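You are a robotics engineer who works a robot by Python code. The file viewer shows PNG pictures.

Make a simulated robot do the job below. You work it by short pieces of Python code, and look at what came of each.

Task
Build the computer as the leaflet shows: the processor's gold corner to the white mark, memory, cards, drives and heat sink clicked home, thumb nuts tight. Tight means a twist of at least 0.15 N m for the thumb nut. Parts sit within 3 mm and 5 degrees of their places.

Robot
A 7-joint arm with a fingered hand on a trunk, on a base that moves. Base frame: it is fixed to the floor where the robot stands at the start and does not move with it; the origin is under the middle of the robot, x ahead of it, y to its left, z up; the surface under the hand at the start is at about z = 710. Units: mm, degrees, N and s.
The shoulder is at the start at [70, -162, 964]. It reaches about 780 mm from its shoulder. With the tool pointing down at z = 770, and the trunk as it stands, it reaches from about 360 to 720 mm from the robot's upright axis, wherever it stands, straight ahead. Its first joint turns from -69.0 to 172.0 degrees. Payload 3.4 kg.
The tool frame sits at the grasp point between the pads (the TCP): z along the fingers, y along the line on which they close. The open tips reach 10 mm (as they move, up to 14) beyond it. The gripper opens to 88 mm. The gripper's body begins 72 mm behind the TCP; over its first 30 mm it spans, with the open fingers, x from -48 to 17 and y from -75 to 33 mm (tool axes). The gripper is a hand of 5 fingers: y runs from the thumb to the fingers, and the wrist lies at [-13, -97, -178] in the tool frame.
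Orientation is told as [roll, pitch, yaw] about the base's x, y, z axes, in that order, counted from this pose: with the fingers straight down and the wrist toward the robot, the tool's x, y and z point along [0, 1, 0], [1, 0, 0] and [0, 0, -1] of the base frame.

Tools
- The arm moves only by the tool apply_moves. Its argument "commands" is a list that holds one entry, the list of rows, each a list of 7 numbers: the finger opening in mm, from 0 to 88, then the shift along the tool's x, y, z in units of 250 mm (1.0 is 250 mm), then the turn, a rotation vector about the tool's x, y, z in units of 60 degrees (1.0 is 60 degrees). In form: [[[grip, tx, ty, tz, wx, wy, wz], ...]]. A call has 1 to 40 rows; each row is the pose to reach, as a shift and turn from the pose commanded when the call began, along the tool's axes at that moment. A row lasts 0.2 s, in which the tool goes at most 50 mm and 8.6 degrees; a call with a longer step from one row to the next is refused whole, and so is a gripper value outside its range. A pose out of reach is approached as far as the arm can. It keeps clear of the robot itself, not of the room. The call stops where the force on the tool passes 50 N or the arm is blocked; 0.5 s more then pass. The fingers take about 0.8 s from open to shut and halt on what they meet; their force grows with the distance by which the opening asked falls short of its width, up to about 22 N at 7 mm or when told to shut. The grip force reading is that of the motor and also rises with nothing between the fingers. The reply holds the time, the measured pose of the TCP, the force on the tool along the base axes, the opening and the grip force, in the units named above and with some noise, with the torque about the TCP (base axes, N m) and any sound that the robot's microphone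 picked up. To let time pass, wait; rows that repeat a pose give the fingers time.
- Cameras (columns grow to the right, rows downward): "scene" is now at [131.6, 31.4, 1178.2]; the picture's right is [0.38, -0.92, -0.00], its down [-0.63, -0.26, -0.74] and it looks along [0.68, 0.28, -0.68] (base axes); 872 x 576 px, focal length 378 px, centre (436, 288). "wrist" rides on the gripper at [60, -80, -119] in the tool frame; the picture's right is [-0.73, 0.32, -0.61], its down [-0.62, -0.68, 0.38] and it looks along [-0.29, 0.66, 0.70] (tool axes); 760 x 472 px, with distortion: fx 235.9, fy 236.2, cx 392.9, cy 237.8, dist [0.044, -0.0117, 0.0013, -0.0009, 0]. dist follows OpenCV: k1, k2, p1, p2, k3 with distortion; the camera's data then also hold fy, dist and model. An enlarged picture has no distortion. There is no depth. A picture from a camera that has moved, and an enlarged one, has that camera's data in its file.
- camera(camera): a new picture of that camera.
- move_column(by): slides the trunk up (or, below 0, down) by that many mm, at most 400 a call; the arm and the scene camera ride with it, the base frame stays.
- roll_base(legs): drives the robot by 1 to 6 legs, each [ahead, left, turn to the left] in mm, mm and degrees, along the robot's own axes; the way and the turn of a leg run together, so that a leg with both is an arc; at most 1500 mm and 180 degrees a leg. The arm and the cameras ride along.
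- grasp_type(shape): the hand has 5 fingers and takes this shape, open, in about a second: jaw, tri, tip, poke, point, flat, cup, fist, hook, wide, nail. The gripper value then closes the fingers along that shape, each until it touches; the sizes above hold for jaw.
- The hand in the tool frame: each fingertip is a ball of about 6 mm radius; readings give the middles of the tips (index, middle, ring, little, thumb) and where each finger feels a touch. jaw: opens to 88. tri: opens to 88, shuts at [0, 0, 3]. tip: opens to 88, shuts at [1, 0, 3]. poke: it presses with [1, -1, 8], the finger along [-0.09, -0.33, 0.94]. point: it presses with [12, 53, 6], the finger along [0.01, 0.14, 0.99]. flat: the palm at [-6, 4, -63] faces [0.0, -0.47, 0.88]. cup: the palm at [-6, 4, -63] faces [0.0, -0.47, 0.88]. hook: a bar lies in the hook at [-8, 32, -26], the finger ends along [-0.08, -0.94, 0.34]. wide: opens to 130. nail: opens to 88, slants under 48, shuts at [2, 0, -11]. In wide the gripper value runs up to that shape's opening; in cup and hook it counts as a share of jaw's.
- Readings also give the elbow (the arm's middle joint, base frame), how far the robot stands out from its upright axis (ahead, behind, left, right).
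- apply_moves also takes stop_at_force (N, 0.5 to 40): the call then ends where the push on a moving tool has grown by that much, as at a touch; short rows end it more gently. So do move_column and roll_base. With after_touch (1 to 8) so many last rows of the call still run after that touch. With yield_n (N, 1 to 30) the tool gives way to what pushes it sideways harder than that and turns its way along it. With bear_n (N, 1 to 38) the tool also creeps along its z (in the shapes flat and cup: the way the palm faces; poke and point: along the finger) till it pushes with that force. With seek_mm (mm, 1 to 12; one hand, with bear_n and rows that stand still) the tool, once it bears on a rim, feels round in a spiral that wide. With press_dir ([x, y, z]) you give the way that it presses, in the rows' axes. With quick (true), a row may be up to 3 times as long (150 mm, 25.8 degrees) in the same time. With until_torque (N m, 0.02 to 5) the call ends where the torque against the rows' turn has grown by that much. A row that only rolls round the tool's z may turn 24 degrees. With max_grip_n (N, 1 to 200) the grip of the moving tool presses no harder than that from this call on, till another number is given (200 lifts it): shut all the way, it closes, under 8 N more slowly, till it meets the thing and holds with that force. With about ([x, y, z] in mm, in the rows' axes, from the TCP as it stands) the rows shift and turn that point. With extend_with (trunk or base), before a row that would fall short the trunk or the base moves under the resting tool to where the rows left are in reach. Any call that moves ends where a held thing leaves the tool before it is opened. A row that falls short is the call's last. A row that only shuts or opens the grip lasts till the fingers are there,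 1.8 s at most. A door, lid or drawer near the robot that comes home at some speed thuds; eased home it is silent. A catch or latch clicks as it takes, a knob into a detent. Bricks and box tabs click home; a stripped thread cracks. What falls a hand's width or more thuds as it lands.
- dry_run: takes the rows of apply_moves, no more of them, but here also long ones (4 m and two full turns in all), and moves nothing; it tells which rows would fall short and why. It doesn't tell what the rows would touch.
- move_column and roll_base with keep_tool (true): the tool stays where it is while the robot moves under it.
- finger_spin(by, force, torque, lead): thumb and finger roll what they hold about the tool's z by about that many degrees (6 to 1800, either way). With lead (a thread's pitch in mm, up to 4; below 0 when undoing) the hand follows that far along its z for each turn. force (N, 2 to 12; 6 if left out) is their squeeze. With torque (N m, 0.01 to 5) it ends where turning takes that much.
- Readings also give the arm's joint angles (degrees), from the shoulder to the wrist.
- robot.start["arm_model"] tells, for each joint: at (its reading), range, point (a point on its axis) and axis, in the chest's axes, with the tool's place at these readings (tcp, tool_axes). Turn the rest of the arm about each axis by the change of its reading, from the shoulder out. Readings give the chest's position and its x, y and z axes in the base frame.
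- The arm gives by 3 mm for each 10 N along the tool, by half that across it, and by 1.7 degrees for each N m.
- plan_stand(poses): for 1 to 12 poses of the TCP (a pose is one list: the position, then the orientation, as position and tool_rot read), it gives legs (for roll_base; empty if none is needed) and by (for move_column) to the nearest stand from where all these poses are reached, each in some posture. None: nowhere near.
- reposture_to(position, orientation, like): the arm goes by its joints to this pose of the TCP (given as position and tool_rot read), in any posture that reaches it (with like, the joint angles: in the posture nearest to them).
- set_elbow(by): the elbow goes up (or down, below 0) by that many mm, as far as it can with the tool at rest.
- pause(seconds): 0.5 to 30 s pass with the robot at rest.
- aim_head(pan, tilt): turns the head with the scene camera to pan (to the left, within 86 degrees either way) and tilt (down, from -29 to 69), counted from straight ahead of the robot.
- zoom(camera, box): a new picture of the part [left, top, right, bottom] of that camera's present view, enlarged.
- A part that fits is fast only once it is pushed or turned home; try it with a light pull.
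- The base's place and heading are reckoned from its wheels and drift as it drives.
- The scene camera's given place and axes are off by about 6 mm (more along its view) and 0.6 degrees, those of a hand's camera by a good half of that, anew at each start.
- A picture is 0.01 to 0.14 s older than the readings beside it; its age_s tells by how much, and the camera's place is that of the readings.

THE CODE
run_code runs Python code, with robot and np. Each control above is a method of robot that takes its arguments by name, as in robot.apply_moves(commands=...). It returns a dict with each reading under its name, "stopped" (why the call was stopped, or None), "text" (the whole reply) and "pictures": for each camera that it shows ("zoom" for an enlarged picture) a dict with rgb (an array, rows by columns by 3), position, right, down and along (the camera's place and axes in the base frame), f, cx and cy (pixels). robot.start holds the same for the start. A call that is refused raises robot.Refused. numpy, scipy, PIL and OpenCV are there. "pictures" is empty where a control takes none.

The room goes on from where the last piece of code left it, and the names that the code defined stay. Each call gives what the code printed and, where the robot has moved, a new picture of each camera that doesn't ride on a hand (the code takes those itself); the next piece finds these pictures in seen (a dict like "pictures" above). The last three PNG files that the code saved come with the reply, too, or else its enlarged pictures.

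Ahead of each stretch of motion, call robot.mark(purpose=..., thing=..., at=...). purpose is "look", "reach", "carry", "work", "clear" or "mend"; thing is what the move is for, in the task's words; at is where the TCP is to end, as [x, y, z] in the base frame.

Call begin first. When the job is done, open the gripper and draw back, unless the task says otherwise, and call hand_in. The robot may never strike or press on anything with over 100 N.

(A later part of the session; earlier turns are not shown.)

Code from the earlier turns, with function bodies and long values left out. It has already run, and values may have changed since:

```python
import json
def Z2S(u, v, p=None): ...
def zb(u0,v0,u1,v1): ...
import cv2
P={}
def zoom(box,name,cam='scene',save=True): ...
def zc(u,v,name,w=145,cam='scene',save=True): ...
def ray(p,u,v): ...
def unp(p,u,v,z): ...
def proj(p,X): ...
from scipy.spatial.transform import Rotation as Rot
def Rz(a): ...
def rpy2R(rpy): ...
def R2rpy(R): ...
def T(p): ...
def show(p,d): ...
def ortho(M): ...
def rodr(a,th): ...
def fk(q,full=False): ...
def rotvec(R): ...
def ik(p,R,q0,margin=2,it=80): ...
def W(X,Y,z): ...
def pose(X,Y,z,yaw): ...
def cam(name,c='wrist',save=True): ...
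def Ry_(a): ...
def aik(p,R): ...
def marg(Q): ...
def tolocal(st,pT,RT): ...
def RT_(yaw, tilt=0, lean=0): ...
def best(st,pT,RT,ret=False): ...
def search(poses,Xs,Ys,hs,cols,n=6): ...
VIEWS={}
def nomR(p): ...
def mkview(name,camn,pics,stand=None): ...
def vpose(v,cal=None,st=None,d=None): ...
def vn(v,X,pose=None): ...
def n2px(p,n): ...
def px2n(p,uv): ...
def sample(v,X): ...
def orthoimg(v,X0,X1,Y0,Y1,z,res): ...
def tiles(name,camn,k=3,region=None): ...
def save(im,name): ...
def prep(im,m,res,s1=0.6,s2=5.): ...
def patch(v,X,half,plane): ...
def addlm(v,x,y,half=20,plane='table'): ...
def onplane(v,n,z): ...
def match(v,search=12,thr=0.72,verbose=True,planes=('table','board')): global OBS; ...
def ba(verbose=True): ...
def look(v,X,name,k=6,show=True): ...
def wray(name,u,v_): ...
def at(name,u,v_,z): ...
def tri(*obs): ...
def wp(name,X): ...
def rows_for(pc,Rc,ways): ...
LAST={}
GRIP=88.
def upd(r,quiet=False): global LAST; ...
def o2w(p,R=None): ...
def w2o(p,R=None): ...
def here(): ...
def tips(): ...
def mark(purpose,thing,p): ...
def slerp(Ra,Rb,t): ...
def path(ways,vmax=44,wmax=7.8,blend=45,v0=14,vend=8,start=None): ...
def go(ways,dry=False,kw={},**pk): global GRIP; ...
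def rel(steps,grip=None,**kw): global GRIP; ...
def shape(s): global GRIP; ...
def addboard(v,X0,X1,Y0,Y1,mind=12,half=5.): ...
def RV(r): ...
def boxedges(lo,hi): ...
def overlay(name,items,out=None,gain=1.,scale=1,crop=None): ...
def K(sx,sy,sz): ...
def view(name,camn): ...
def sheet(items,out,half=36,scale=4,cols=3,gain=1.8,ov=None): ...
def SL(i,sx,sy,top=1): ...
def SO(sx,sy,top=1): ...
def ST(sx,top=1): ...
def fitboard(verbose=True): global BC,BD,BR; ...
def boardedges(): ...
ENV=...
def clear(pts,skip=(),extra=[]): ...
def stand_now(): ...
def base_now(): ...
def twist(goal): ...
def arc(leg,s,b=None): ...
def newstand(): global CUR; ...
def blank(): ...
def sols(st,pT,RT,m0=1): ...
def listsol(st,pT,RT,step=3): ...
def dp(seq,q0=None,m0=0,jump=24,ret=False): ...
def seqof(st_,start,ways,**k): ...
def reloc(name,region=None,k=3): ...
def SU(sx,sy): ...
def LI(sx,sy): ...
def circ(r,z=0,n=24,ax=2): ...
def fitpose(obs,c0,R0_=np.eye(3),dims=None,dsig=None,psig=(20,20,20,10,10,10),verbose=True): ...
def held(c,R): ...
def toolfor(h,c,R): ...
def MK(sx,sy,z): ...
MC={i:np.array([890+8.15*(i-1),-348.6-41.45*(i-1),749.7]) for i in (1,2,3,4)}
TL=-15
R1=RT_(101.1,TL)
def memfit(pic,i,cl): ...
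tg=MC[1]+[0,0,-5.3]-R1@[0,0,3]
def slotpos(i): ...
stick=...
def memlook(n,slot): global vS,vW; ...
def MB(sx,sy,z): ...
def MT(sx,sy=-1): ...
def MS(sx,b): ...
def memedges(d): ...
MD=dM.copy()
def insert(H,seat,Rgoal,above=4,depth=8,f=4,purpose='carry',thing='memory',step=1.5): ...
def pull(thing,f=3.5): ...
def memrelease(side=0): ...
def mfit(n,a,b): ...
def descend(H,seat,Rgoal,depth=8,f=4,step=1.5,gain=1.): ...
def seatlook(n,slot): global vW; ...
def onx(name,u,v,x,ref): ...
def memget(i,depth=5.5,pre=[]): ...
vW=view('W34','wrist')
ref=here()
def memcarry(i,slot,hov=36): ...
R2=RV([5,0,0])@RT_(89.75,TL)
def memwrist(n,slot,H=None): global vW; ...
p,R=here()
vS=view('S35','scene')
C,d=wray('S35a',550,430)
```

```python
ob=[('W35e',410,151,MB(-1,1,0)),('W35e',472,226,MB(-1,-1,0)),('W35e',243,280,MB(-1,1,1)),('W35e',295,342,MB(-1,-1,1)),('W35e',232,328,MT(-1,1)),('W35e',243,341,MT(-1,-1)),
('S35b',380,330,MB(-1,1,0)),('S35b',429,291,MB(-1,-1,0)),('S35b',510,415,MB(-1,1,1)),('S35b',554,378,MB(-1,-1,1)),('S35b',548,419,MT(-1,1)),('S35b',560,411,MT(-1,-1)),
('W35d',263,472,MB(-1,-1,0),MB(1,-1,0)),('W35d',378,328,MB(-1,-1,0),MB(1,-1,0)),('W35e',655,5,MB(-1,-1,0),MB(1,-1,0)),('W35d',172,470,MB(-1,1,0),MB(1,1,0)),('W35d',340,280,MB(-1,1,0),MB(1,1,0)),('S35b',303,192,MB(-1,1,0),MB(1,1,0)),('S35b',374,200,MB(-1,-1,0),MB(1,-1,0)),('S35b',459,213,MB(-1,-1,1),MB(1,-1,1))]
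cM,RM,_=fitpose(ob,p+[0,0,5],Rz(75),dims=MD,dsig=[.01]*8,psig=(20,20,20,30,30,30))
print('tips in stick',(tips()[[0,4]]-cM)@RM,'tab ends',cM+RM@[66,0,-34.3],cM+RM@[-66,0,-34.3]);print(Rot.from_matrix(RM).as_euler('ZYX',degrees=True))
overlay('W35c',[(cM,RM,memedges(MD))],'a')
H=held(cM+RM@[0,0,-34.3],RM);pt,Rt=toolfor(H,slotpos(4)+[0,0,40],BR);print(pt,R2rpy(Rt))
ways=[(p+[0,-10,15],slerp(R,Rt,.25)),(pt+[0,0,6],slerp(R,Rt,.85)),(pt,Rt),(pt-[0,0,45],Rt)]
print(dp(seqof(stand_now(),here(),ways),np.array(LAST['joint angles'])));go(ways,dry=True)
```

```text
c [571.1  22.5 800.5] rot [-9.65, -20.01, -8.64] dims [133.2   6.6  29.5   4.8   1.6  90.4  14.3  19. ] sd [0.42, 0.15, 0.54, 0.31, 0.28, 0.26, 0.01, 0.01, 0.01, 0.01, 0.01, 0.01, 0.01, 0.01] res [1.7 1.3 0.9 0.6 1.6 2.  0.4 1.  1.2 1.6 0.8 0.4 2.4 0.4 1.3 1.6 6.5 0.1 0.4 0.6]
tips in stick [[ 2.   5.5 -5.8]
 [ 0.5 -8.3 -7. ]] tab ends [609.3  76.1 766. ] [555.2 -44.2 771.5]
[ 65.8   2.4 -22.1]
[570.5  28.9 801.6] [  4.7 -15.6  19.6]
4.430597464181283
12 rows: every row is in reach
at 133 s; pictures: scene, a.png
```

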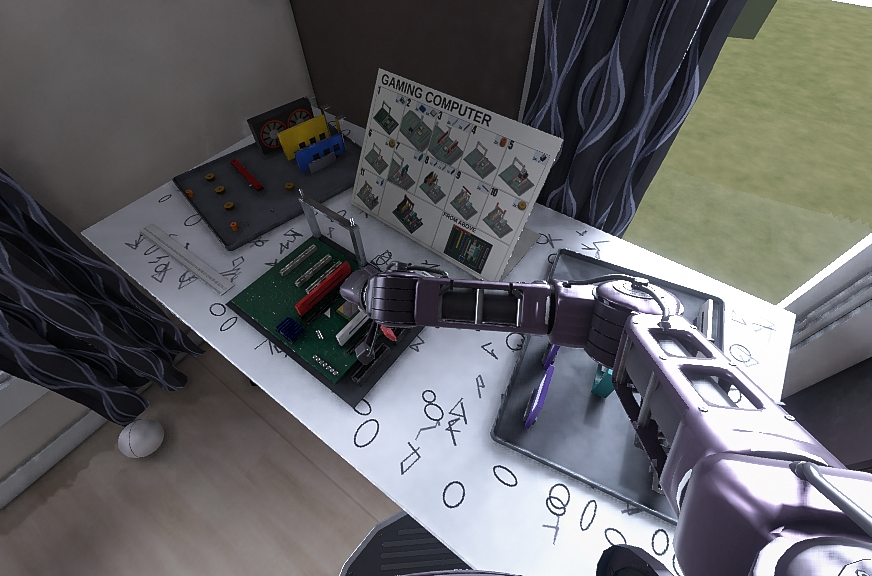

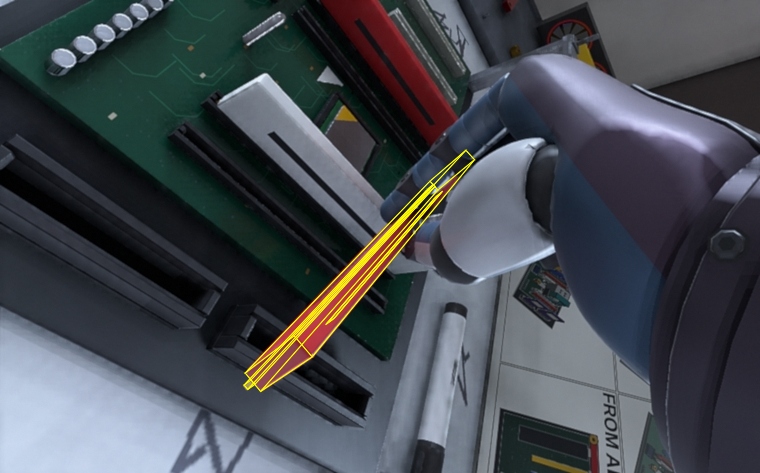

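```python
mark('mend','memory',pt)
r=go(ways[:3],wmax=6.5);print(LAST['fingertips'])
vW=tiles('W36','wrist',3,(0,0,500,472));vS=tiles('S36','scene',4,(220,230,440,400))
for v in (vW,vS): match(v,search=4)
_=ba(False);fitboard(False);print(np.round(vW['d'],2))
p,R=here();cM=p+R@H[0]+R@H[1]@[0,0,34.3];RM=R@H[1]
_=look(vW,cM+[-66,0,-17],'W36a',4,False);_=look(vW,cM+[60,0,-17],'W36b',6,False);_=look(vS,cM+[0,0,-17],'S36a',6,False)
for n in ('W36a','W36b','S36a'): overlay(n,[(cM,RM,memedges(MD))],n,gain=1.3)
```

```text
t135.6 p [571.1  28.6 802.5] rpy [  4.5 -15.8  19.6] F [ 0.2  0.5 -0.6] M [0.02, 0.0, -0.02] w 0.2 gf 11.0 q [92, -13, -135, 91, 46, -81, 147] | touch: [[-0.4, -0.9, 1.3], -, -, -, [-6.9, -4.3, -1.7]] ; joints allow a turn about the tool's z of: [30.0, -210.0]
[[2.1, -1.2, 1.7], [-6.9, -2.0, -49.6], [-20.8, -3.4, -54.9], [-30.7, -3.6, -59.2], [-11.0, -4.6, -0.3]]
W36 matched 42 ('median', array([-0.5,  0.9]), 'sd', array([0.3, 0.4]))
S36 matched 50 ('median', array([0.3, 0.1]), 'sd', array([0.1, 0.1]))
[ 0.7  0.2 -0.4 -0.   0.   0.1]
at 136 s; pictures: scene, W36a.png, W36b.png, S36a.png
```

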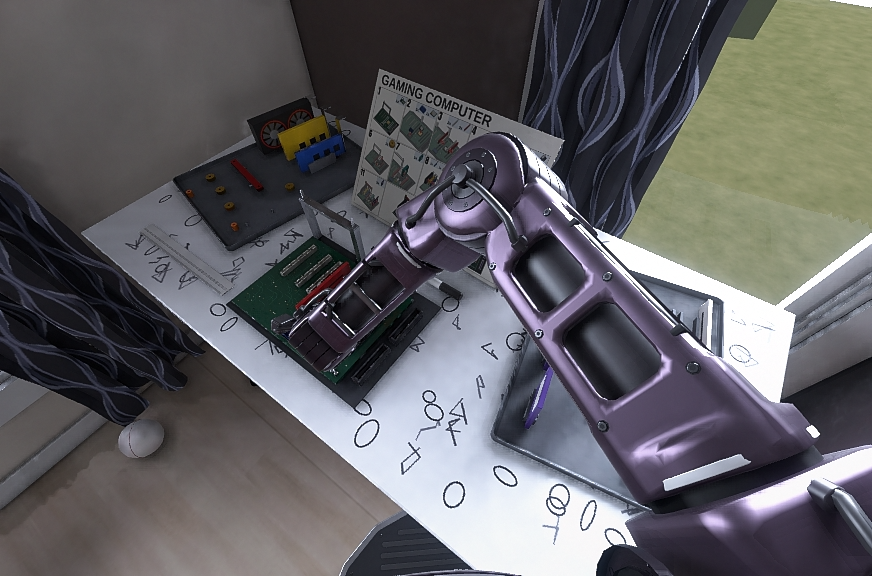

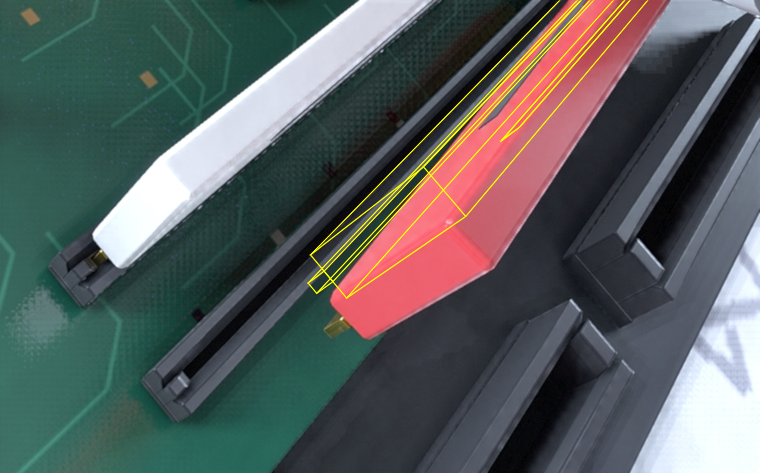

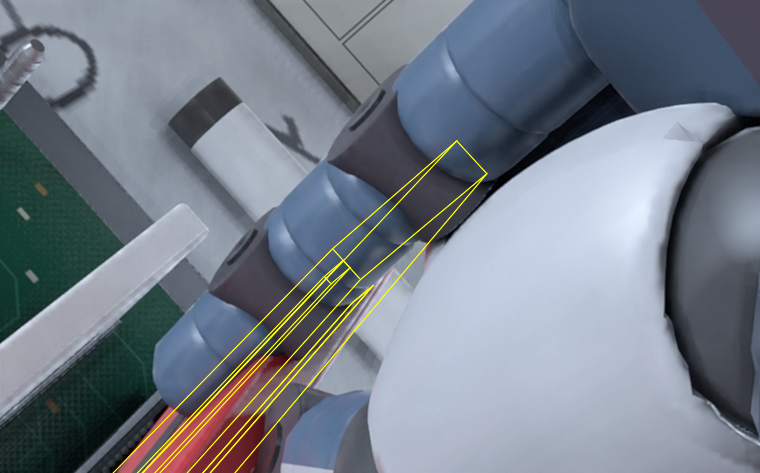

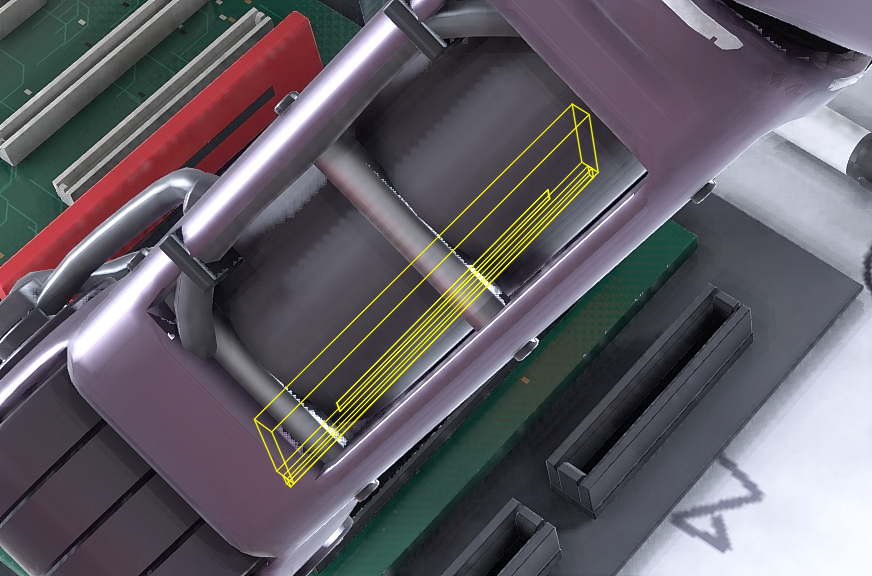

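```python
def snap(pic,c,R,d,A,B,t0=0.05,t1=0.95,n=10,r=6,minG=6):
    """points on image edges near the projection of model line A-B"""
    g=lambda m:m(d) if callable(m) else np.array(m,float)
    im=cv2.GaussianBlur(P[pic]['rgb'].astype(np.float32),(0,0),.8);h,w=im.shape[:2];out=[]
    a,b=c+R@g(A),c+R@g(B)
    for t in np.linspace(t0,t1,n):
        u=wp(pic,a+t*(b-a));u2=wp(pic,a+(t+1e-3)*(b-a))
        if not np.isfinite(u).all() or not(r+3<u[0]<w-r-3 and r+3<u[1]<h-r-3): continue
        tv=(u2-u)/np.linalg.norm(u2-u);nv=np.array([-tv[1],tv[0]]);s=np.arange(-r,r+.01,.25)
        G=(u-.5+s[:,None,None]*nv+np.arange(-2,3)[None,:,None]*tv).astype(np.float32)
        pr=cv2.remap(im,G[...,0],G[...,1],cv2.INTER_LINEAR).mean(1);gr=np.linalg.norm(pr[4:]-pr[:-4],axis=1);i=gr.argmax()
        if gr[i]<minG or i in(0,len(gr)-1): continue
        q=u+s[i+2]*nv;out.append((pic,q[0],q[1],A,B))
    return out
def MS2(sx,b): return lambda d:np.array([sx*d[5]/2,d[1]/2+.1,-d[6+b]])
_=look(vW,cM+[-15,-4,-10],'W36c',4)
ob=[('W36a',449,224,MB(-1,1,0)),('W36a',493,268,MB(-1,-1,0)),('W36a',330,301,MB(-1,1,1)),('W36a',367,340,MB(-1,-1,1)),('W36a',323,329,MT(-1,1)),('W36a',333,338,MT(-1,-1)),('W36a',479,128,MS2(-1,1)),('W36a',497,116,MS2(-1,0)),('W36a',669,0,MB(-1,-1,0),MB(1,-1,0)),('W36b',430,243,MB(-1,-1,0),MB(1,-1,0))]
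c1,R1m,_=fitpose(ob,cM,RM,dims=MD,dsig=[.01]*8,psig=(1,2,.7,6,3,10))
print('tips in stick',(tips()[[0,4]]-c1)@R1m,'tab ends',c1+R1m@[66,0,-34.3],c1+R1m@[-66,0,-34.3],slotpos(4),Rot.from_matrix(R1m).as_euler('ZYX',degrees=True))
overlay('W36c',[(c1,R1m,memedges(MD))],'a')
```

```text
c [567.5  22.9 809.8] rot [0.75, -0.3, 2.93] dims [133.2   6.6  29.5   4.8   1.6  90.4  14.3  19. ] sd [0.47, 0.28, 0.96, 0.3, 0.33, 0.19, 0.01, 0.01, 0.01, 0.01, 0.01, 0.01, 0.01, 0.01] res [1.3 0.7 0.6 0.6 1.  0.3 4.1 3.3 6.5 1.2]
tips in stick [[ 2.4  6.9 -9.2]
 [ 2.9 -6.7 -9.1]] tab ends [633.8  26.5 776.2] [501.9  20.2 774.8] [570.   25.4 732.5] [ 2.7 -0.6  0.6]
at 136 s; pictures: W36c.png, a.png
```

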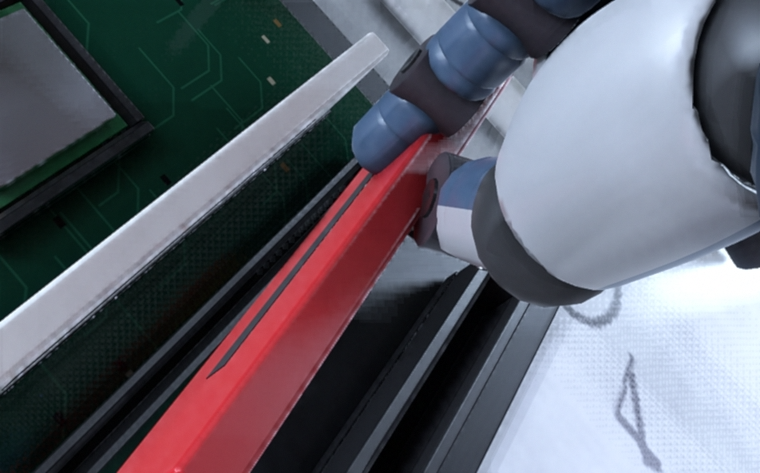

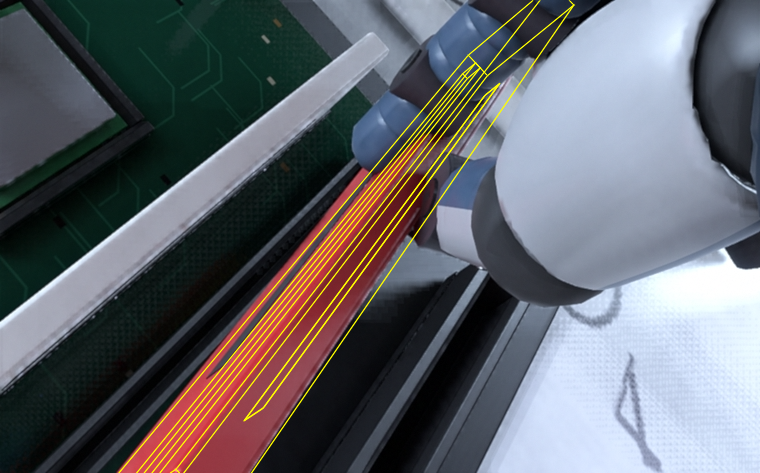

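```python
TR_=(MB(-1,-1,0),MB(1,-1,0));TL_=(MB(-1,1,0),MB(1,1,0));BL_=(MB(-1,1,1),MB(1,1,1))
ob=ob[:6]+[('W36a',479,128,MS2(-1,1)),('W36a',669,0,*TR_),('W36c',250,472,*TR_),('W36c',410,233,*TR_),('W36c',481,124,*TR_),('W36c',504,87,*TR_),('W36c',178,467,*TL_),('W36c',428,144,*TL_),('W36c',119,472,*BL_),('W36c',360,170,*BL_),('W36c',206,379,MS2(-1,1))]
c1,R1m,_=fitpose(ob,cM,RM,dims=MD,dsig=[.01]*8,psig=(1,2,.7,6,3,10))
print('tips in stick',(tips()[[0,4]]-c1)@R1m,'tab ends',c1+R1m@[66,0,-34.3],c1+R1m@[-66,0,-34.3],slotpos(4),Rot.from_matrix(R1m).as_euler('ZYX',degrees=True))
overlay('W36c',[(c1,R1m,boxedges([-66.6,-3.3,-29.5],[66.6,3.3,0]))],'a')
```

```text
c [567.2  24.3 810.3] rot [1.01, -0.4, 4.14] dims [133.2   6.6  29.5   4.8   1.6  90.4  14.3  19. ] sd [0.44, 0.22, 0.89, 0.24, 0.29, 0.13, 0.01, 0.01, 0.01, 0.01, 0.01, 0.01, 0.01, 0.01] res [0.6 0.3 1.  0.6 1.  0.4 1.7 1.4 0.3 1.9 1.1 0.4 1.7 6.9 0.3 2.1 0.7]
tips in stick [[ 2.8  5.5 -9.7]
 [ 2.9 -8.2 -9.5]] tab ends [633.4  29.4 776.8] [501.8  20.3 775.2] [570.   25.4 732.5] [ 3.9 -0.7  0.9]
at 136 s; pictures: a.png
```

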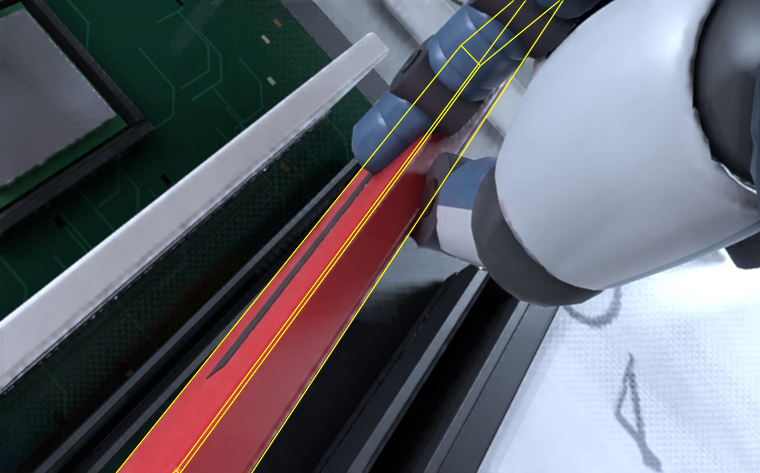

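```python
c1,R1m,_=fitpose(ob,cM,RM,dims=MD,dsig=[.01]*8,psig=(.4,2,.25,6,3,10))
print('tips in stick',(tips()[[0,4]]-c1)@R1m,'tab ends',c1+R1m@[66,0,-34.3],c1+R1m@[-66,0,-34.3])
H=held(c1+R1m@[0,0,-34.3],R1m);pt,Rt=toolfor(H,slotpos(4)+[0,0,5],BR);mark('carry','memory',pt-[0,0,9])
p,R=here();r=go([(np.r_[pt[:2],p[2]-6],Rt),(pt,Rt)],vend=5,blend=6);print(LAST['fingertips'],pt-here()[0])
vW=tiles('W37','wrist',3,(0,0,500,472));match(vW,search=4);_=ba(False);fitboard(False);print(np.round(vW['d'],2))
p,R=here();cM=p+R@H[0]+R@H[1]@[0,0,34.3];RM=R@H[1]
_=look(vW,cM+[-66,0,-20],'W37a',4,False);_=look(vW,cM+[-15,0,-10],'W37c',4,False)
for n in ('W37a','W37c'): overlay(n,[],n,gain=1.2)
overlay('W37a',[(cM,RM,memedges(MD)[:24])],'a')
```

```text
c [568.4  23.7 807.8] rot [1.28, 0.11, 3.99] dims [133.2   6.6  29.5   4.8   1.6  90.4  14.3  19. ] sd [0.19, 0.13, 0.35, 0.25, 0.25, 0.12, 0.01, 0.01, 0.01, 0.01, 0.01, 0.01, 0.01, 0.01] res [1.3 0.2 0.7 1.1 1.4 0.9 3.9 1.3 0.6 2.1 1.2 0.4 2.3 6.  0.6 3.1 2.5]
tips in stick [[ 1.7  6.1 -7.3]
 [ 1.9 -7.6 -7. ]] tab ends [634.3  28.8 773.8] [502.6  20.1 773.3]
t136.5 p [572.5  31.7 765.4] rpy [  3.7 -15.1  16. ] F [-0.4 -0.1 -0.3] M [-0.01, 0.04, 0.03] w 0.2 gf 11.1 q [85, -15, -136, 82, 47, -81, 146] | touch: [[0.3, -1.4, 1.1], -, -, -, [-6.4, -4.0, -1.3]] ; joints allow a turn about the tool's z of: [20.0, -190.0]
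[[2.1, -1.2, 1.7], [-6.9, -2.0, -49.6], [-20.8, -3.4, -54.9], [-30.7, -3.6, -59.2], [-11.0, -4.6, -0.3]] [ 0.5 -2.1  1. ]
W37 matched 36 ('median', array([ 0.3, -0.6]), 'sd', array([0.2, 0.4]))
[-0.7 -0.1  0.3  0.   0.  -0. ]
at 137 s; pictures: scene, W37a.png, W37c.png, a.png
```

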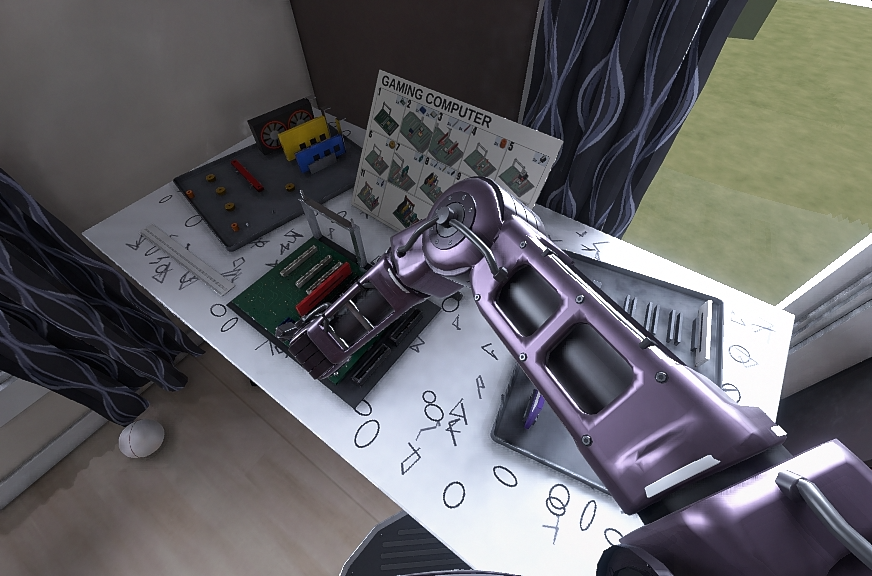

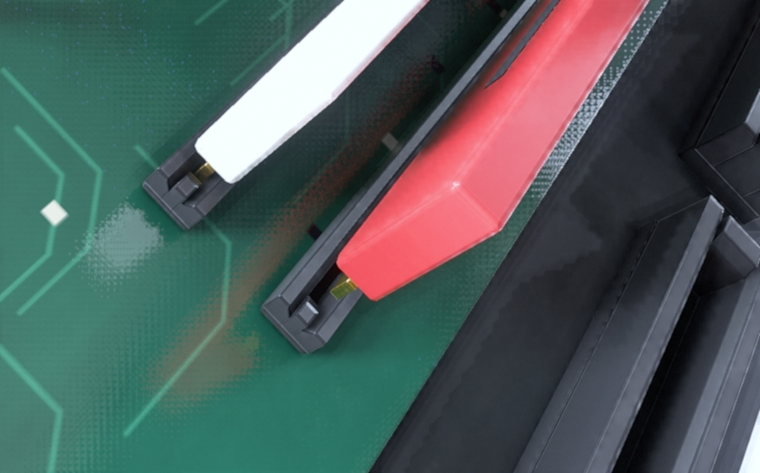

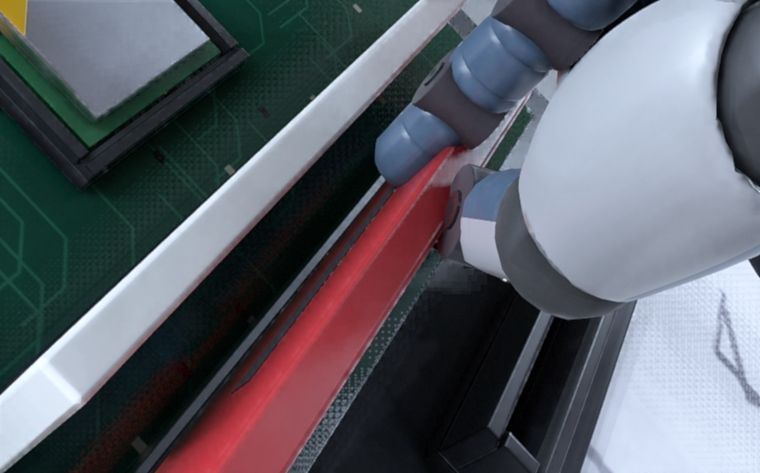

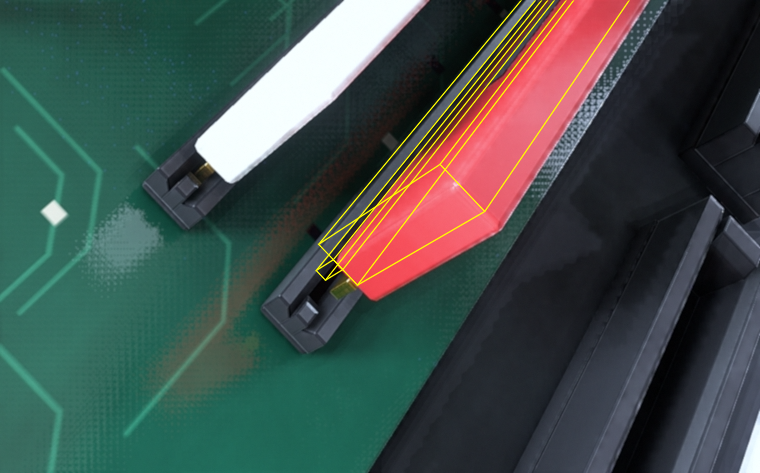

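```python
ob=[('W37a',455,185,MB(-1,1,0)),('W37a',501,232,MB(-1,-1,0)),('W37a',335,262,MB(-1,1,1)),('W37a',374,302,MB(-1,-1,1)),('W37a',330,291,MT(-1,1)),('W37a',340,300,MT(-1,-1)),('W37a',484,89,MS2(-1,1)),('W37a',648,0,*TR_),('W37c',287,472,*TR_),('W37c',442,231,*TR_),('W37c',486,165,*TR_),('W37c',528,100,*TR_),('W37c',225,450,*TL_),('W37c',445,160,*TL_),('W37c',156,472,*BL_),('W37c',300,300,*BL_),('W37c',231,394,MS2(-1,1))]
c1,R1m,_=fitpose(ob,cM,RM,dims=MD,dsig=[.01]*8,psig=(.5,2,.3,6,3,10))
print('tab ends',c1+R1m@[66,0,-34.3],c1+R1m@[-66,0,-34.3],slotpos(4),Rot.from_matrix(R1m).as_euler('ZYX',degrees=True))
H=held(c1+R1m@[0,0,-34.3],R1m)
yaw=Rot.from_matrix(R1m).as_euler('ZYX',degrees=True)[0];assert abs(yaw)<4
r=descend(H,slotpos(4),Rz(-.4)@BR,f=5,depth=9)
vW=view('W38','wrist');_=look(vW,slotpos(4)+[-60,0,8],'W38a',5);_=look(vW,slotpos(4)+[-15,0,20],'W38c',4)
```

```text
c [569.   25.4 771.3] rot [-0.69, -0.05, 0.06] dims [133.2   6.6  29.5   4.8   1.6  90.4  14.3  19. ] sd [0.29, 0.19, 0.64, 0.28, 0.29, 0.14, 0.01, 0.01, 0.01, 0.01, 0.01, 0.01, 0.01, 0.01] res [0.9 3.  0.8 1.2 1.  0.6 4.1 0.4 1.8 0.3 0.3 0.4 3.6 0.9 2.1 3.1 3.6]
tab ends [634.9  25.2 736.8] [502.9  25.1 737.2] [569.8  25.4 732.6] [ 0.   0.2 -0.5]
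to go [ 0.9  0.  -4.4] [ 0.5 -0.2 -0.6]
t139.3 p [573.   30.6 754.5] rpy [  3.8 -15.7  15.4] F [ 1.9 -2.9 -1. ] M [0.03, -0.01, 0.01] w 0.2 gf 11.1 q [83, -16, -137, 80, 46, -81, 146] | touch: [[-1.1, -1.4, 2.0], -, -, -, [-6.6, -4.6, -0.8]] ; joints allow a turn about the tool's z of: [20.0, -190.0] ; heard: snap ; stopped in row 10: the force on the tool changed by as much as was asked; the commanded pose now lies on the row's line, as far along as the tool got
part - seat [-0.2 -1.4 -6.5] [-0.2 -0.3 -0. ]
at 139 s; pictures: scene, W38a.png, W38c.png
```

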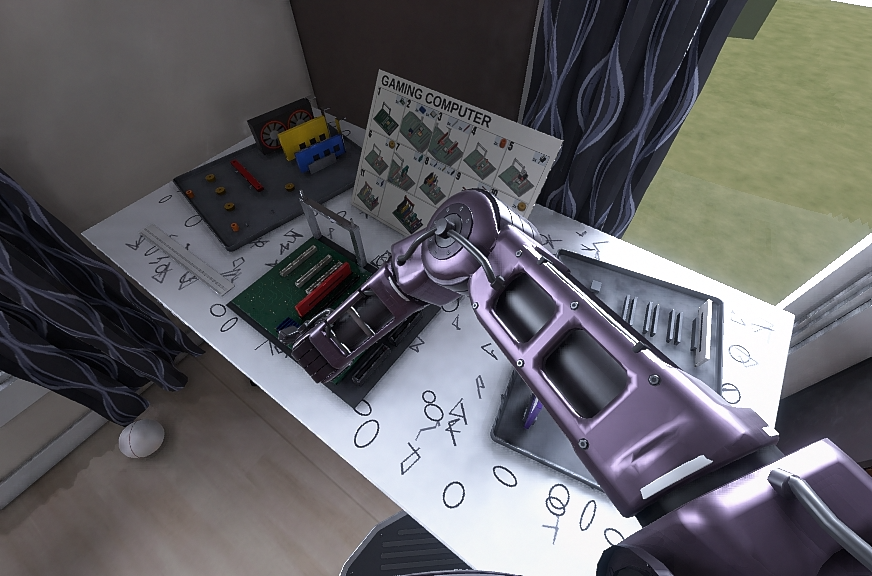

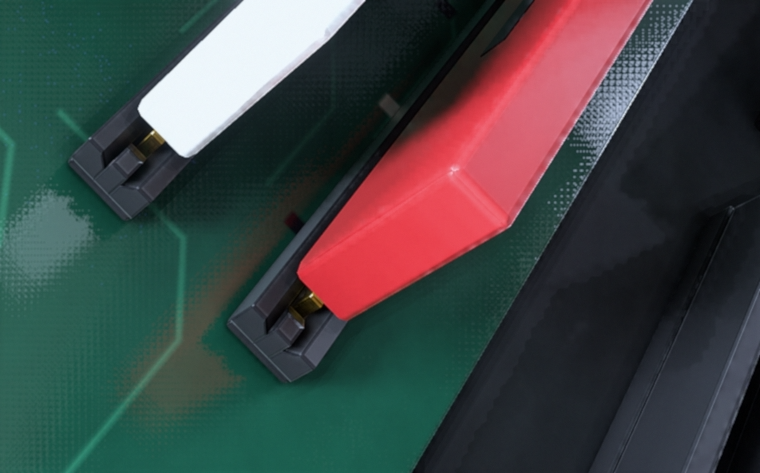

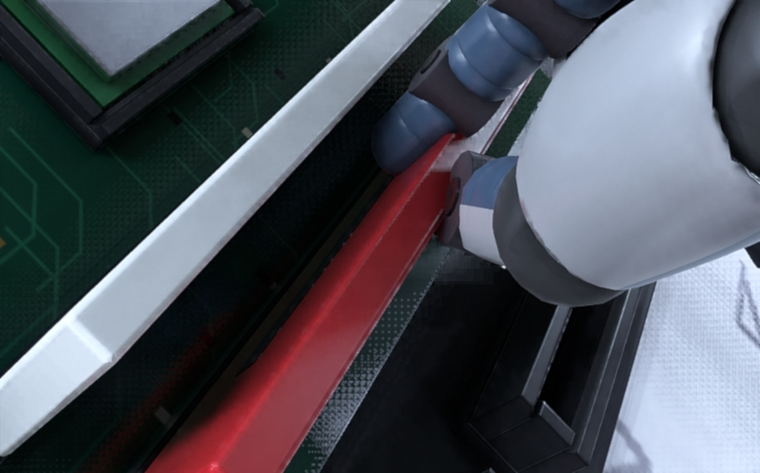

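```python
ok=pull('memory',3);assert ok
p,R=here();mark('clear','memory',p+[30,-40,90])
rel([[0,0,0]],grip=28)
p,R=here();TL=-20;R1=RT_(101.1,TL)
ways=[(p+[0,0,40],R,28),([610,-30,850],RT_(60,-14),40)]
go(ways,vend=14)
shape('tri')
def cmdpose():
    t=robot.dry_run(commands=[[[float(GRIP),0,0,0,0,0,0]]])['text'];a=np.array(json.loads(t.split('(base frame): ')[1].split('\n')[0]))
    R=rpy2R(LAST['tool_rot']);return o2w((a-np.array(LAST['fingertips'])@R.T).mean(0))[0]
print('cmd',cmdpose(),here()[0])
tg=np.r_[MC[4][:2]+[-2,0],748.0]
ways=[([780,-215,868],RT_(92,TL),40),([tg[0]-15,-430,845],R1,26),(tg+[0,0,45],R1,24),(tg,R1,24)]
print(clear(path(ways),skip=('m4',)));mark('reach','memory',tg)
r=go(ways,vend=5);print('cmd',cmdpose(),tg,LAST['fingertips'])
vW=view('W39','wrist');vS=view('S39','scene');match(vS,search=3,verbose=False);_=ba(False)
_=look(vW,MC[4]+[-60,-12,-12],'W39a',4.5);_=look(vW,MC[4]+[45,9,-12],'W39b',6);_=look(vS,MC[4]+[-20,-4,0],'S39a',9)
```

```text
t140.5 p [573.   30.7 754.8] rpy [  3.9 -15.5  15.4] F [ 1.6 -2.5 -0.9] M [0.06, -0.02, 0.03] w 0.2 gf 11.2 q [83, -15, -137, 80, 46, -81, 146] | touch: [[-1.1, -0.8, 2.0], -, -, -, [-7.5, -3.5, -0.5]] ; joints allow a turn about the tool's z of: [20.0, -190.0] ; stopped in row 3: the force on the tool changed by as much as was asked; the commanded pose now lies on the row's line, as far along as the tool got
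pull dz 0.3 holds False
Traceback (most recent call last):
  File "code95", line 2, in <module>
    ok=pull('memory',3);assert ok
                               ^^
AssertionError
at 140 s; pictures: scene
```

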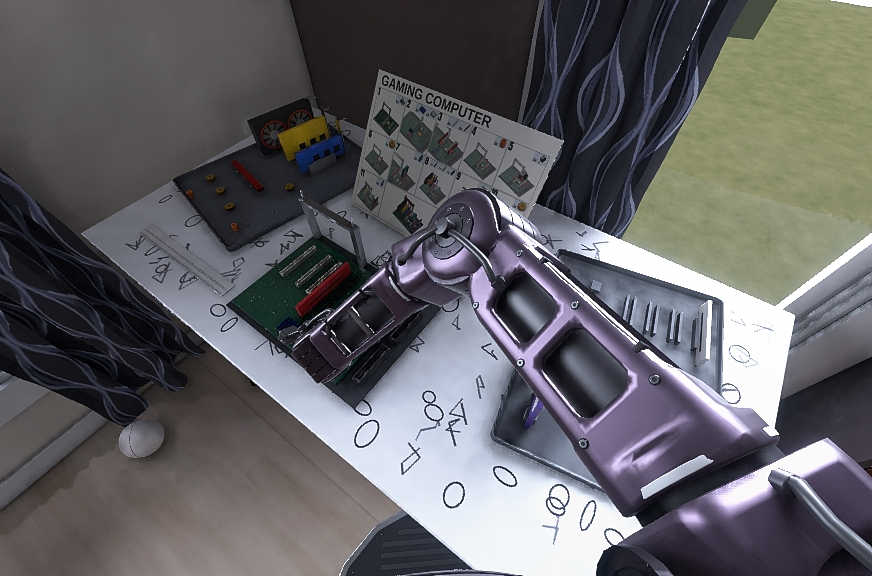

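```python
def pull(thing,f=3.5):
    z0=here()[0][2];mark('work',thing,here()[0])
    r=rel([[0,0,1.2*i] for i in range(1,6)],stop_at_force=f);dz=here()[0][2]-z0
    ok=r['stopped'] is not None and dz<2.5;print('pull dz',round(dz,1),'holds',ok);return ok
p,R=here();mark('clear','memory',[610,-30,850])
rel([[0,0,0]],grip=28)
p,R=here();TL=-20;R1=RT_(101.1,TL)
ways=[(p+[0,0,40],R,28),([610,-30,850],RT_(60,-14),40)]
r=go(ways,vend=14);assert r['stopped'] is None
shape('tri')
def cmdpose():
    t=robot.dry_run(commands=[[[float(GRIP),0,0,0,0,0,0]]])['text'];a=np.array(json.loads(t.split('(base frame): ')[1].split('\n')[0]))
    R=rpy2R(LAST['tool_rot']);return o2w((a-np.array(LAST['fingertips'])@R.T).mean(0))[0]
print('cmd',cmdpose(),here()[0])
tg=np.r_[MC[4][:2]+[-2,0],748.0]
ways=[([780,-215,868],RT_(92,TL),40),([tg[0]-15,-430,845],R1,26),(tg+[0,0,45],R1,24),(tg,R1,24)]
print(clear(path(ways),skip=('m4',)));mark('reach','memory',tg)
t=robot.dry_run(commands=[[[float(x) for x in r] for r in rows_for(*here(),path(ways))]])['text'];print(t[:300]);assert t.startswith('every')
r=go(ways,vend=5);print('cmd',cmdpose(),tg,LAST['fingertips'])
vW=view('W39','wrist');vS=view('S39','scene');match(vS,search=3,verbose=False);_=ba(False)
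_=look(vW,MC[4]+[-60,-12,-12],'W39a',4.5);_=look(vW,MC[4]+[45,9,-12],'W39b',6);_=look(vS,MC[4]+[-20,-4,0],'S39a',9)
```

```text
t141.8 p [574.   28.  755.9] rpy [  3.7 -15.5  15.8] F [ 0.2 -6.8  0. ] M [-0.06, 0.01, 0.15] w 31.1 gf 11.0 q [83, -15, -137, 80, 46, -81, 146] | mean force: [3.47, -2.86, 0.04] ; touch: [[-4.3, 19.3, 1.3], -, -, -, [-1.5, -18.5, 2.2]] ; joints allow a turn about the tool's z of: [20.0, -190.0]
t144.0 p [609.1 -28.4 849.7] rpy [-13.6  -0.2  59.8] F [ 0.2 -0.7 -0.5] M [-0.01, -0.01, -0.01] w 39.5 gf 0.2 q [97, 12, -124, 108, 43, -67, 92] | joints allow a turn about the tool's z of: [80.0, -50.0]
t144.9 p [608.8 -28.2 849.7] rpy [-13.5  -0.2  59.7] F [-0.1  0.3 -0.4] M [-0.02, 0.03, -0.02] w 82.1 gf 0.0 q [98, 12, -124, 108, 43, -67, 92] | 
[[7.4, 48.0, 3.1], [-6.8, 47.0, 4.5], [-20.2, -6.2, -46.6], [-30.6, -6.9, -52.0], [-0.2, -50.4, 1.6]]
cmd [609.1 -27.4 850.8] [608.8 -28.2 849.7]
{}
every row is in reach
fingertips at the last pose, as now bent (base frame): [[980.0, -101.0, 745.0], [991.0, -94.0, 750.0], [1016.0, -143.0, 802.0], [1023.0, -140.0, 810.0], [1036.0, -182.0, 750.0]]
t149.1 p [ 912.6 -472.2  749.7] rpy [-20.1   0.3 101.1] F [0.9 0.2 0. ] M [0.03, -0.01, -0.01] w 23.5 gf 0.1 q [57, 73, -99, 51, 165, -47, -132] | joints allow a turn about the tool's z of: [80.0, -80.0]
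cmd [ 912.5 -473.3  750.8] [ 912.5 -473.   748. ] [[7.3, 17.4, 3.4], [-8.8, 17.8, 2.9], [-20.8, -5.7, -45.6], [-30.6, -6.9, -52.0], [-0.2, -18.7, 3.1]]
at 149 s; pictures: scene, W39a.png, W39b.png, S39a.png
```

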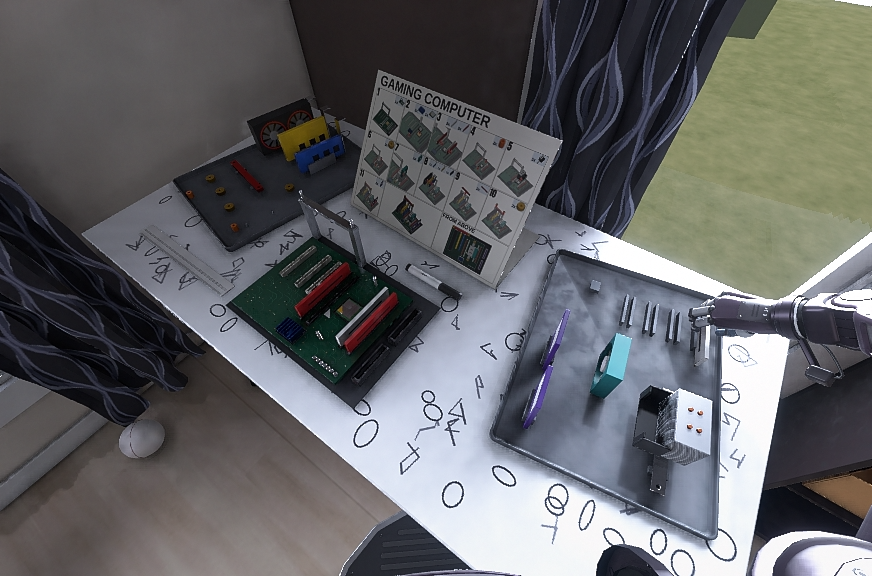

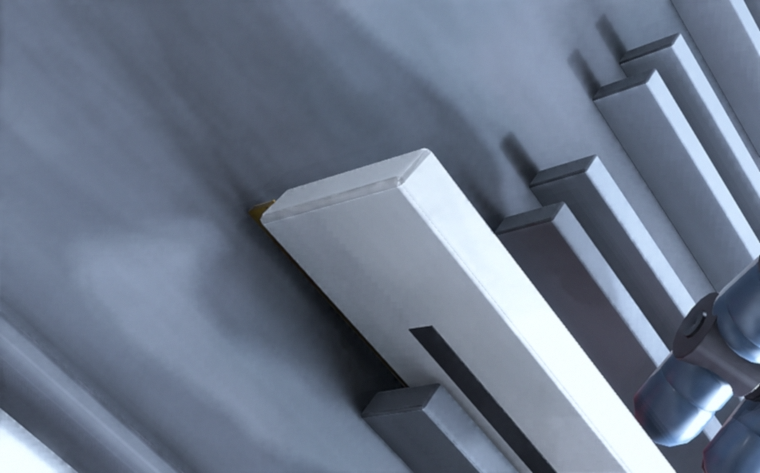

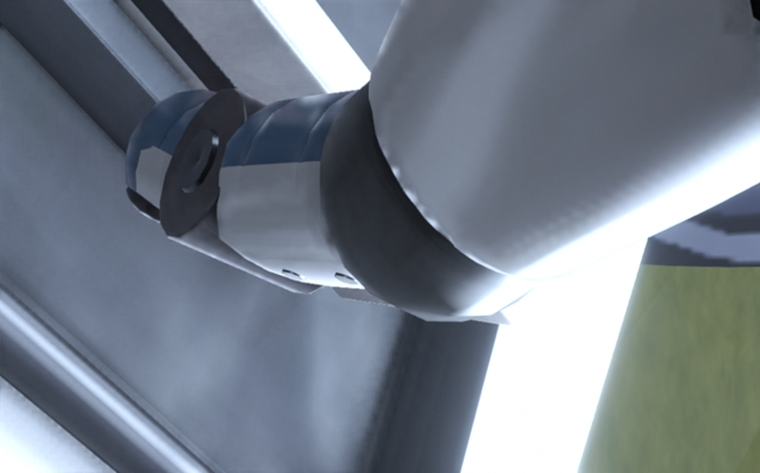

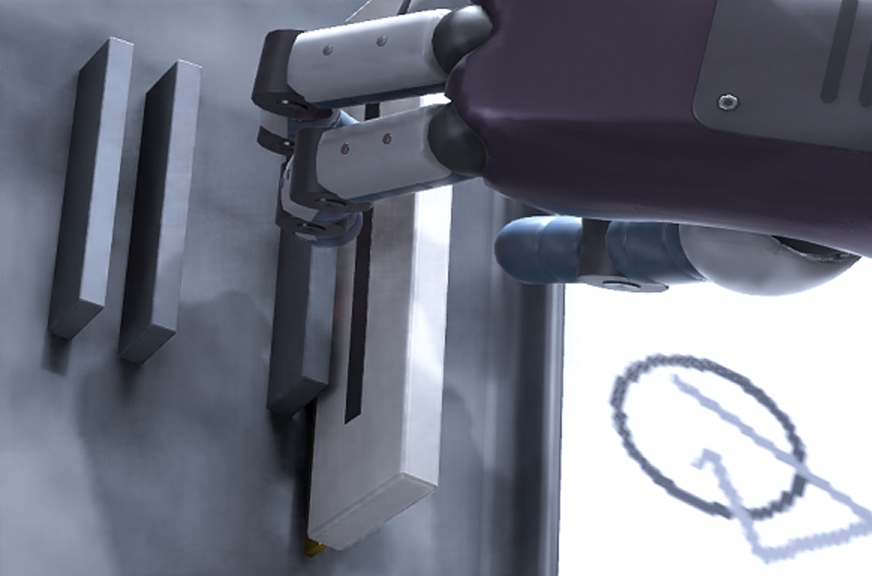

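```python
ob=[('W39a',429,148,MB(-1,1,0)),('W39a',399,184,MB(-1,-1,0)),('W39a',260,221,MB(-1,-1,1)),('W39a',248,211,MT(-1)),('W39a',409,328,MS(-1,1)),('W39a',432,326,MS(-1,0)),('W39b',510,325,MB(1,-1,0)),('W39a',644,436,*TL_),('S39a',403,472,MB(-1,1,0)),('S39a',437,486,MB(-1,-1,0)),('S39a',308,537,MB(-1,1,1)),('S39a',345,424,MS2(-1,1))]
cM,RM,_=fitpose(ob,MC[4],Rz(11.1),dims=MD,dsig=[.01]*8);d=(tips()[[0,1,4]]-cM)@RM;print(d)
print('thumb ball',(tri(('S39a',527,250),('W39b',172,140))[:3]-cM)@RM)
def go(ways,dry=False,kw={},fix=True,**pk):
    global GRIP
    pts=path(ways,**pk);p,R=here();mk=lambda pts:[[float(x) for x in r] for r in rows_for(p,R,pts)];rows=mk(pts)
    assert len(rows)<=40,len(rows)
    t=robot.dry_run(commands=[rows])['text']
    if dry or not t.startswith('every'):
        print(len(rows),'rows:',t.split('\nfingertips')[0])
        if dry: return
        raise RuntimeError('out of reach')
    if fix:
        a=np.array(json.loads(t.split('(base frame): ')[1].split('\n')[0]));Re=w2o(*pts[-1][:2])[1]
        e=pts[-1][0]-o2w((a-np.array(LAST['fingertips'])@Re.T).mean(0))[0]
        if np.linalg.norm(e)<8: rows=mk([(q+e*min(1,(i+1)/max(1,len(pts)-3)),Rq,g) for i,(q,Rq,g) in enumerate(pts)])
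    r=robot.apply_moves(commands=[rows],**kw);GRIP=rows[-1][0];return upd(r)
blank()
```

```text
c [ 913.  -471.3  749.6] rot [3.09, 1.2, 0.29] dims [133.2   6.6  29.5   4.8   1.6  90.4  14.3  19. ] sd [0.11, 0.22, 0.24, 0.46, 0.19, 0.15, 0.01, 0.01, 0.01, 0.01, 0.01, 0.01, 0.01, 0.01] res [2.2 1.9 1.4 2.9 1.2 0.7 0.2 0.8 3.6 3.3 2.6 3. ]
[[ -6.2  16.2  -6.7]
 [  8.7  16.9  -0.6]
 [  0.5 -19.7  -1.5]]
thumb ball [ -0.3 -19.4  -3.5]
at 149 s; pictures: n.png
```

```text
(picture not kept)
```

```python
mark('reach','memory',tg)
rel([[0.3,0.5,-3.0]]*3,grip=[20,20,0],max_grip_n=11);print(LAST['fingertips'])
vW=view('W40','wrist');vS=view('S40','scene');vS['d']=VIEWS['S39']['d']
_=look(vW,MC[4]+[-20,0,-5],'W40a',2.5);_=look(vS,MC[4]+[-20,-4,0],'S40a',9)
```

```text
t151.0 p [ 913.6 -471.2  746.3] rpy [-20.1   0.3 101.1] F [0.3 0.5 0.2] M [0.02, -0.02, 0.0] w 4.1 gf 11.2 q [56, 72, -98, 50, 165, -47, -133] | mean force: [-0.17, 0.69, 0.12] ; touch: [[7.9, 3.8, 4.3], [-8.3, 2.4, 2.7], -, -, [1.0, -4.1, 2.0]] ; joints allow a turn about the tool's z of: [90.0, -50.0]
[[7.0, 8.1, 2.9], [-8.7, 7.1, 3.5], [-20.9, -5.7, -50.8], [-29.4, -7.5, -54.8], [0.1, -7.2, 1.9]]
at 151 s; pictures: scene, W40a.png, S40a.png
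```

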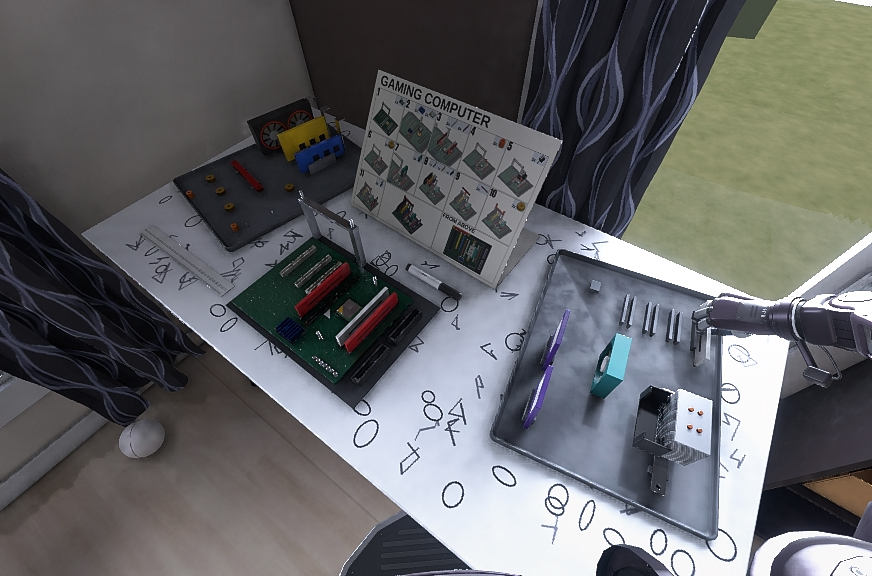

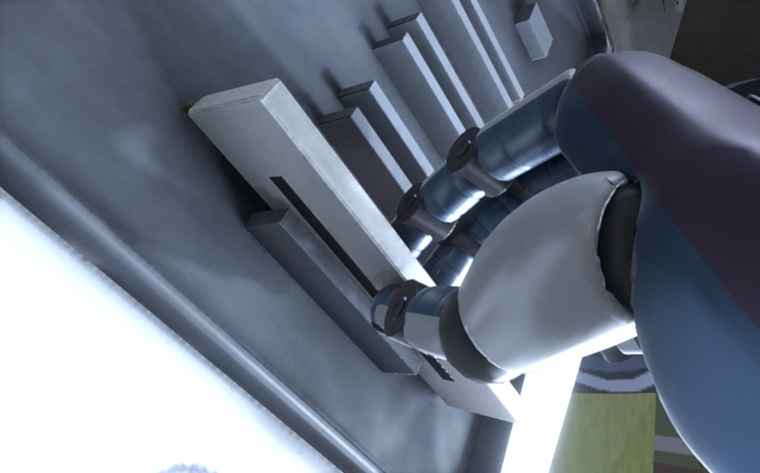

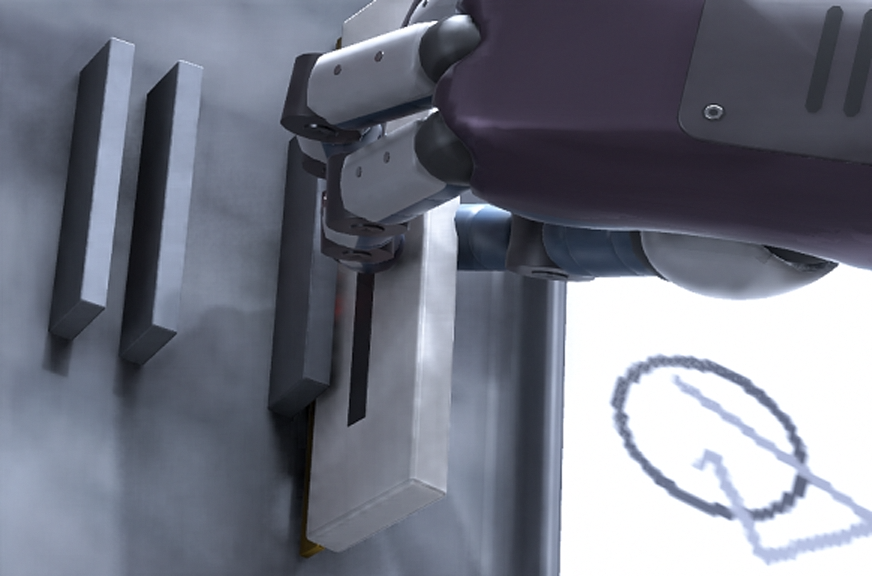

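```python
R2=RV([4,0,0])@RT_(89.75,TL)
memcarry(4,2,hov=14)
memwrist(41,2)
```

```text
{'fan': (37, 18), 'd1': (21, 18), 'leaf1': (33, 14), 'leaf2': (38, 14), 'rail': (18, 14)}
t155.8 p [571.1 128.6 777.9] rpy [-19.8  -3.9  89.9] F [0.2 0.5 0.2] M [-0.01, -0.01, 0.0] w 3.4 gf 11.2 q [61, -3, -87, 64, 24, -52, 29] | touch: [[6.4, 4.1, 4.0], [-7.3, 4.3, 2.5], -, -, [0.1, -3.2, 1.3]] ; joints allow a turn about the tool's z of: [50.0, -50.0]
[[6.3, 7.0, 4.0], [-7.1, 6.3, 3.0], [-21.6, -3.7, -54.8], [-30.4, -4.8, -59.2], [0.1, -7.2, 1.9]]
W41 matched 42 ('median', array([-1.1, -1.6]), 'sd', array([0.6, 0.8]))
[ 1.2  0.2 -0.4 -0.   0.   0. ]
at 156 s; pictures: scene, W41a.png, W41b.png
```

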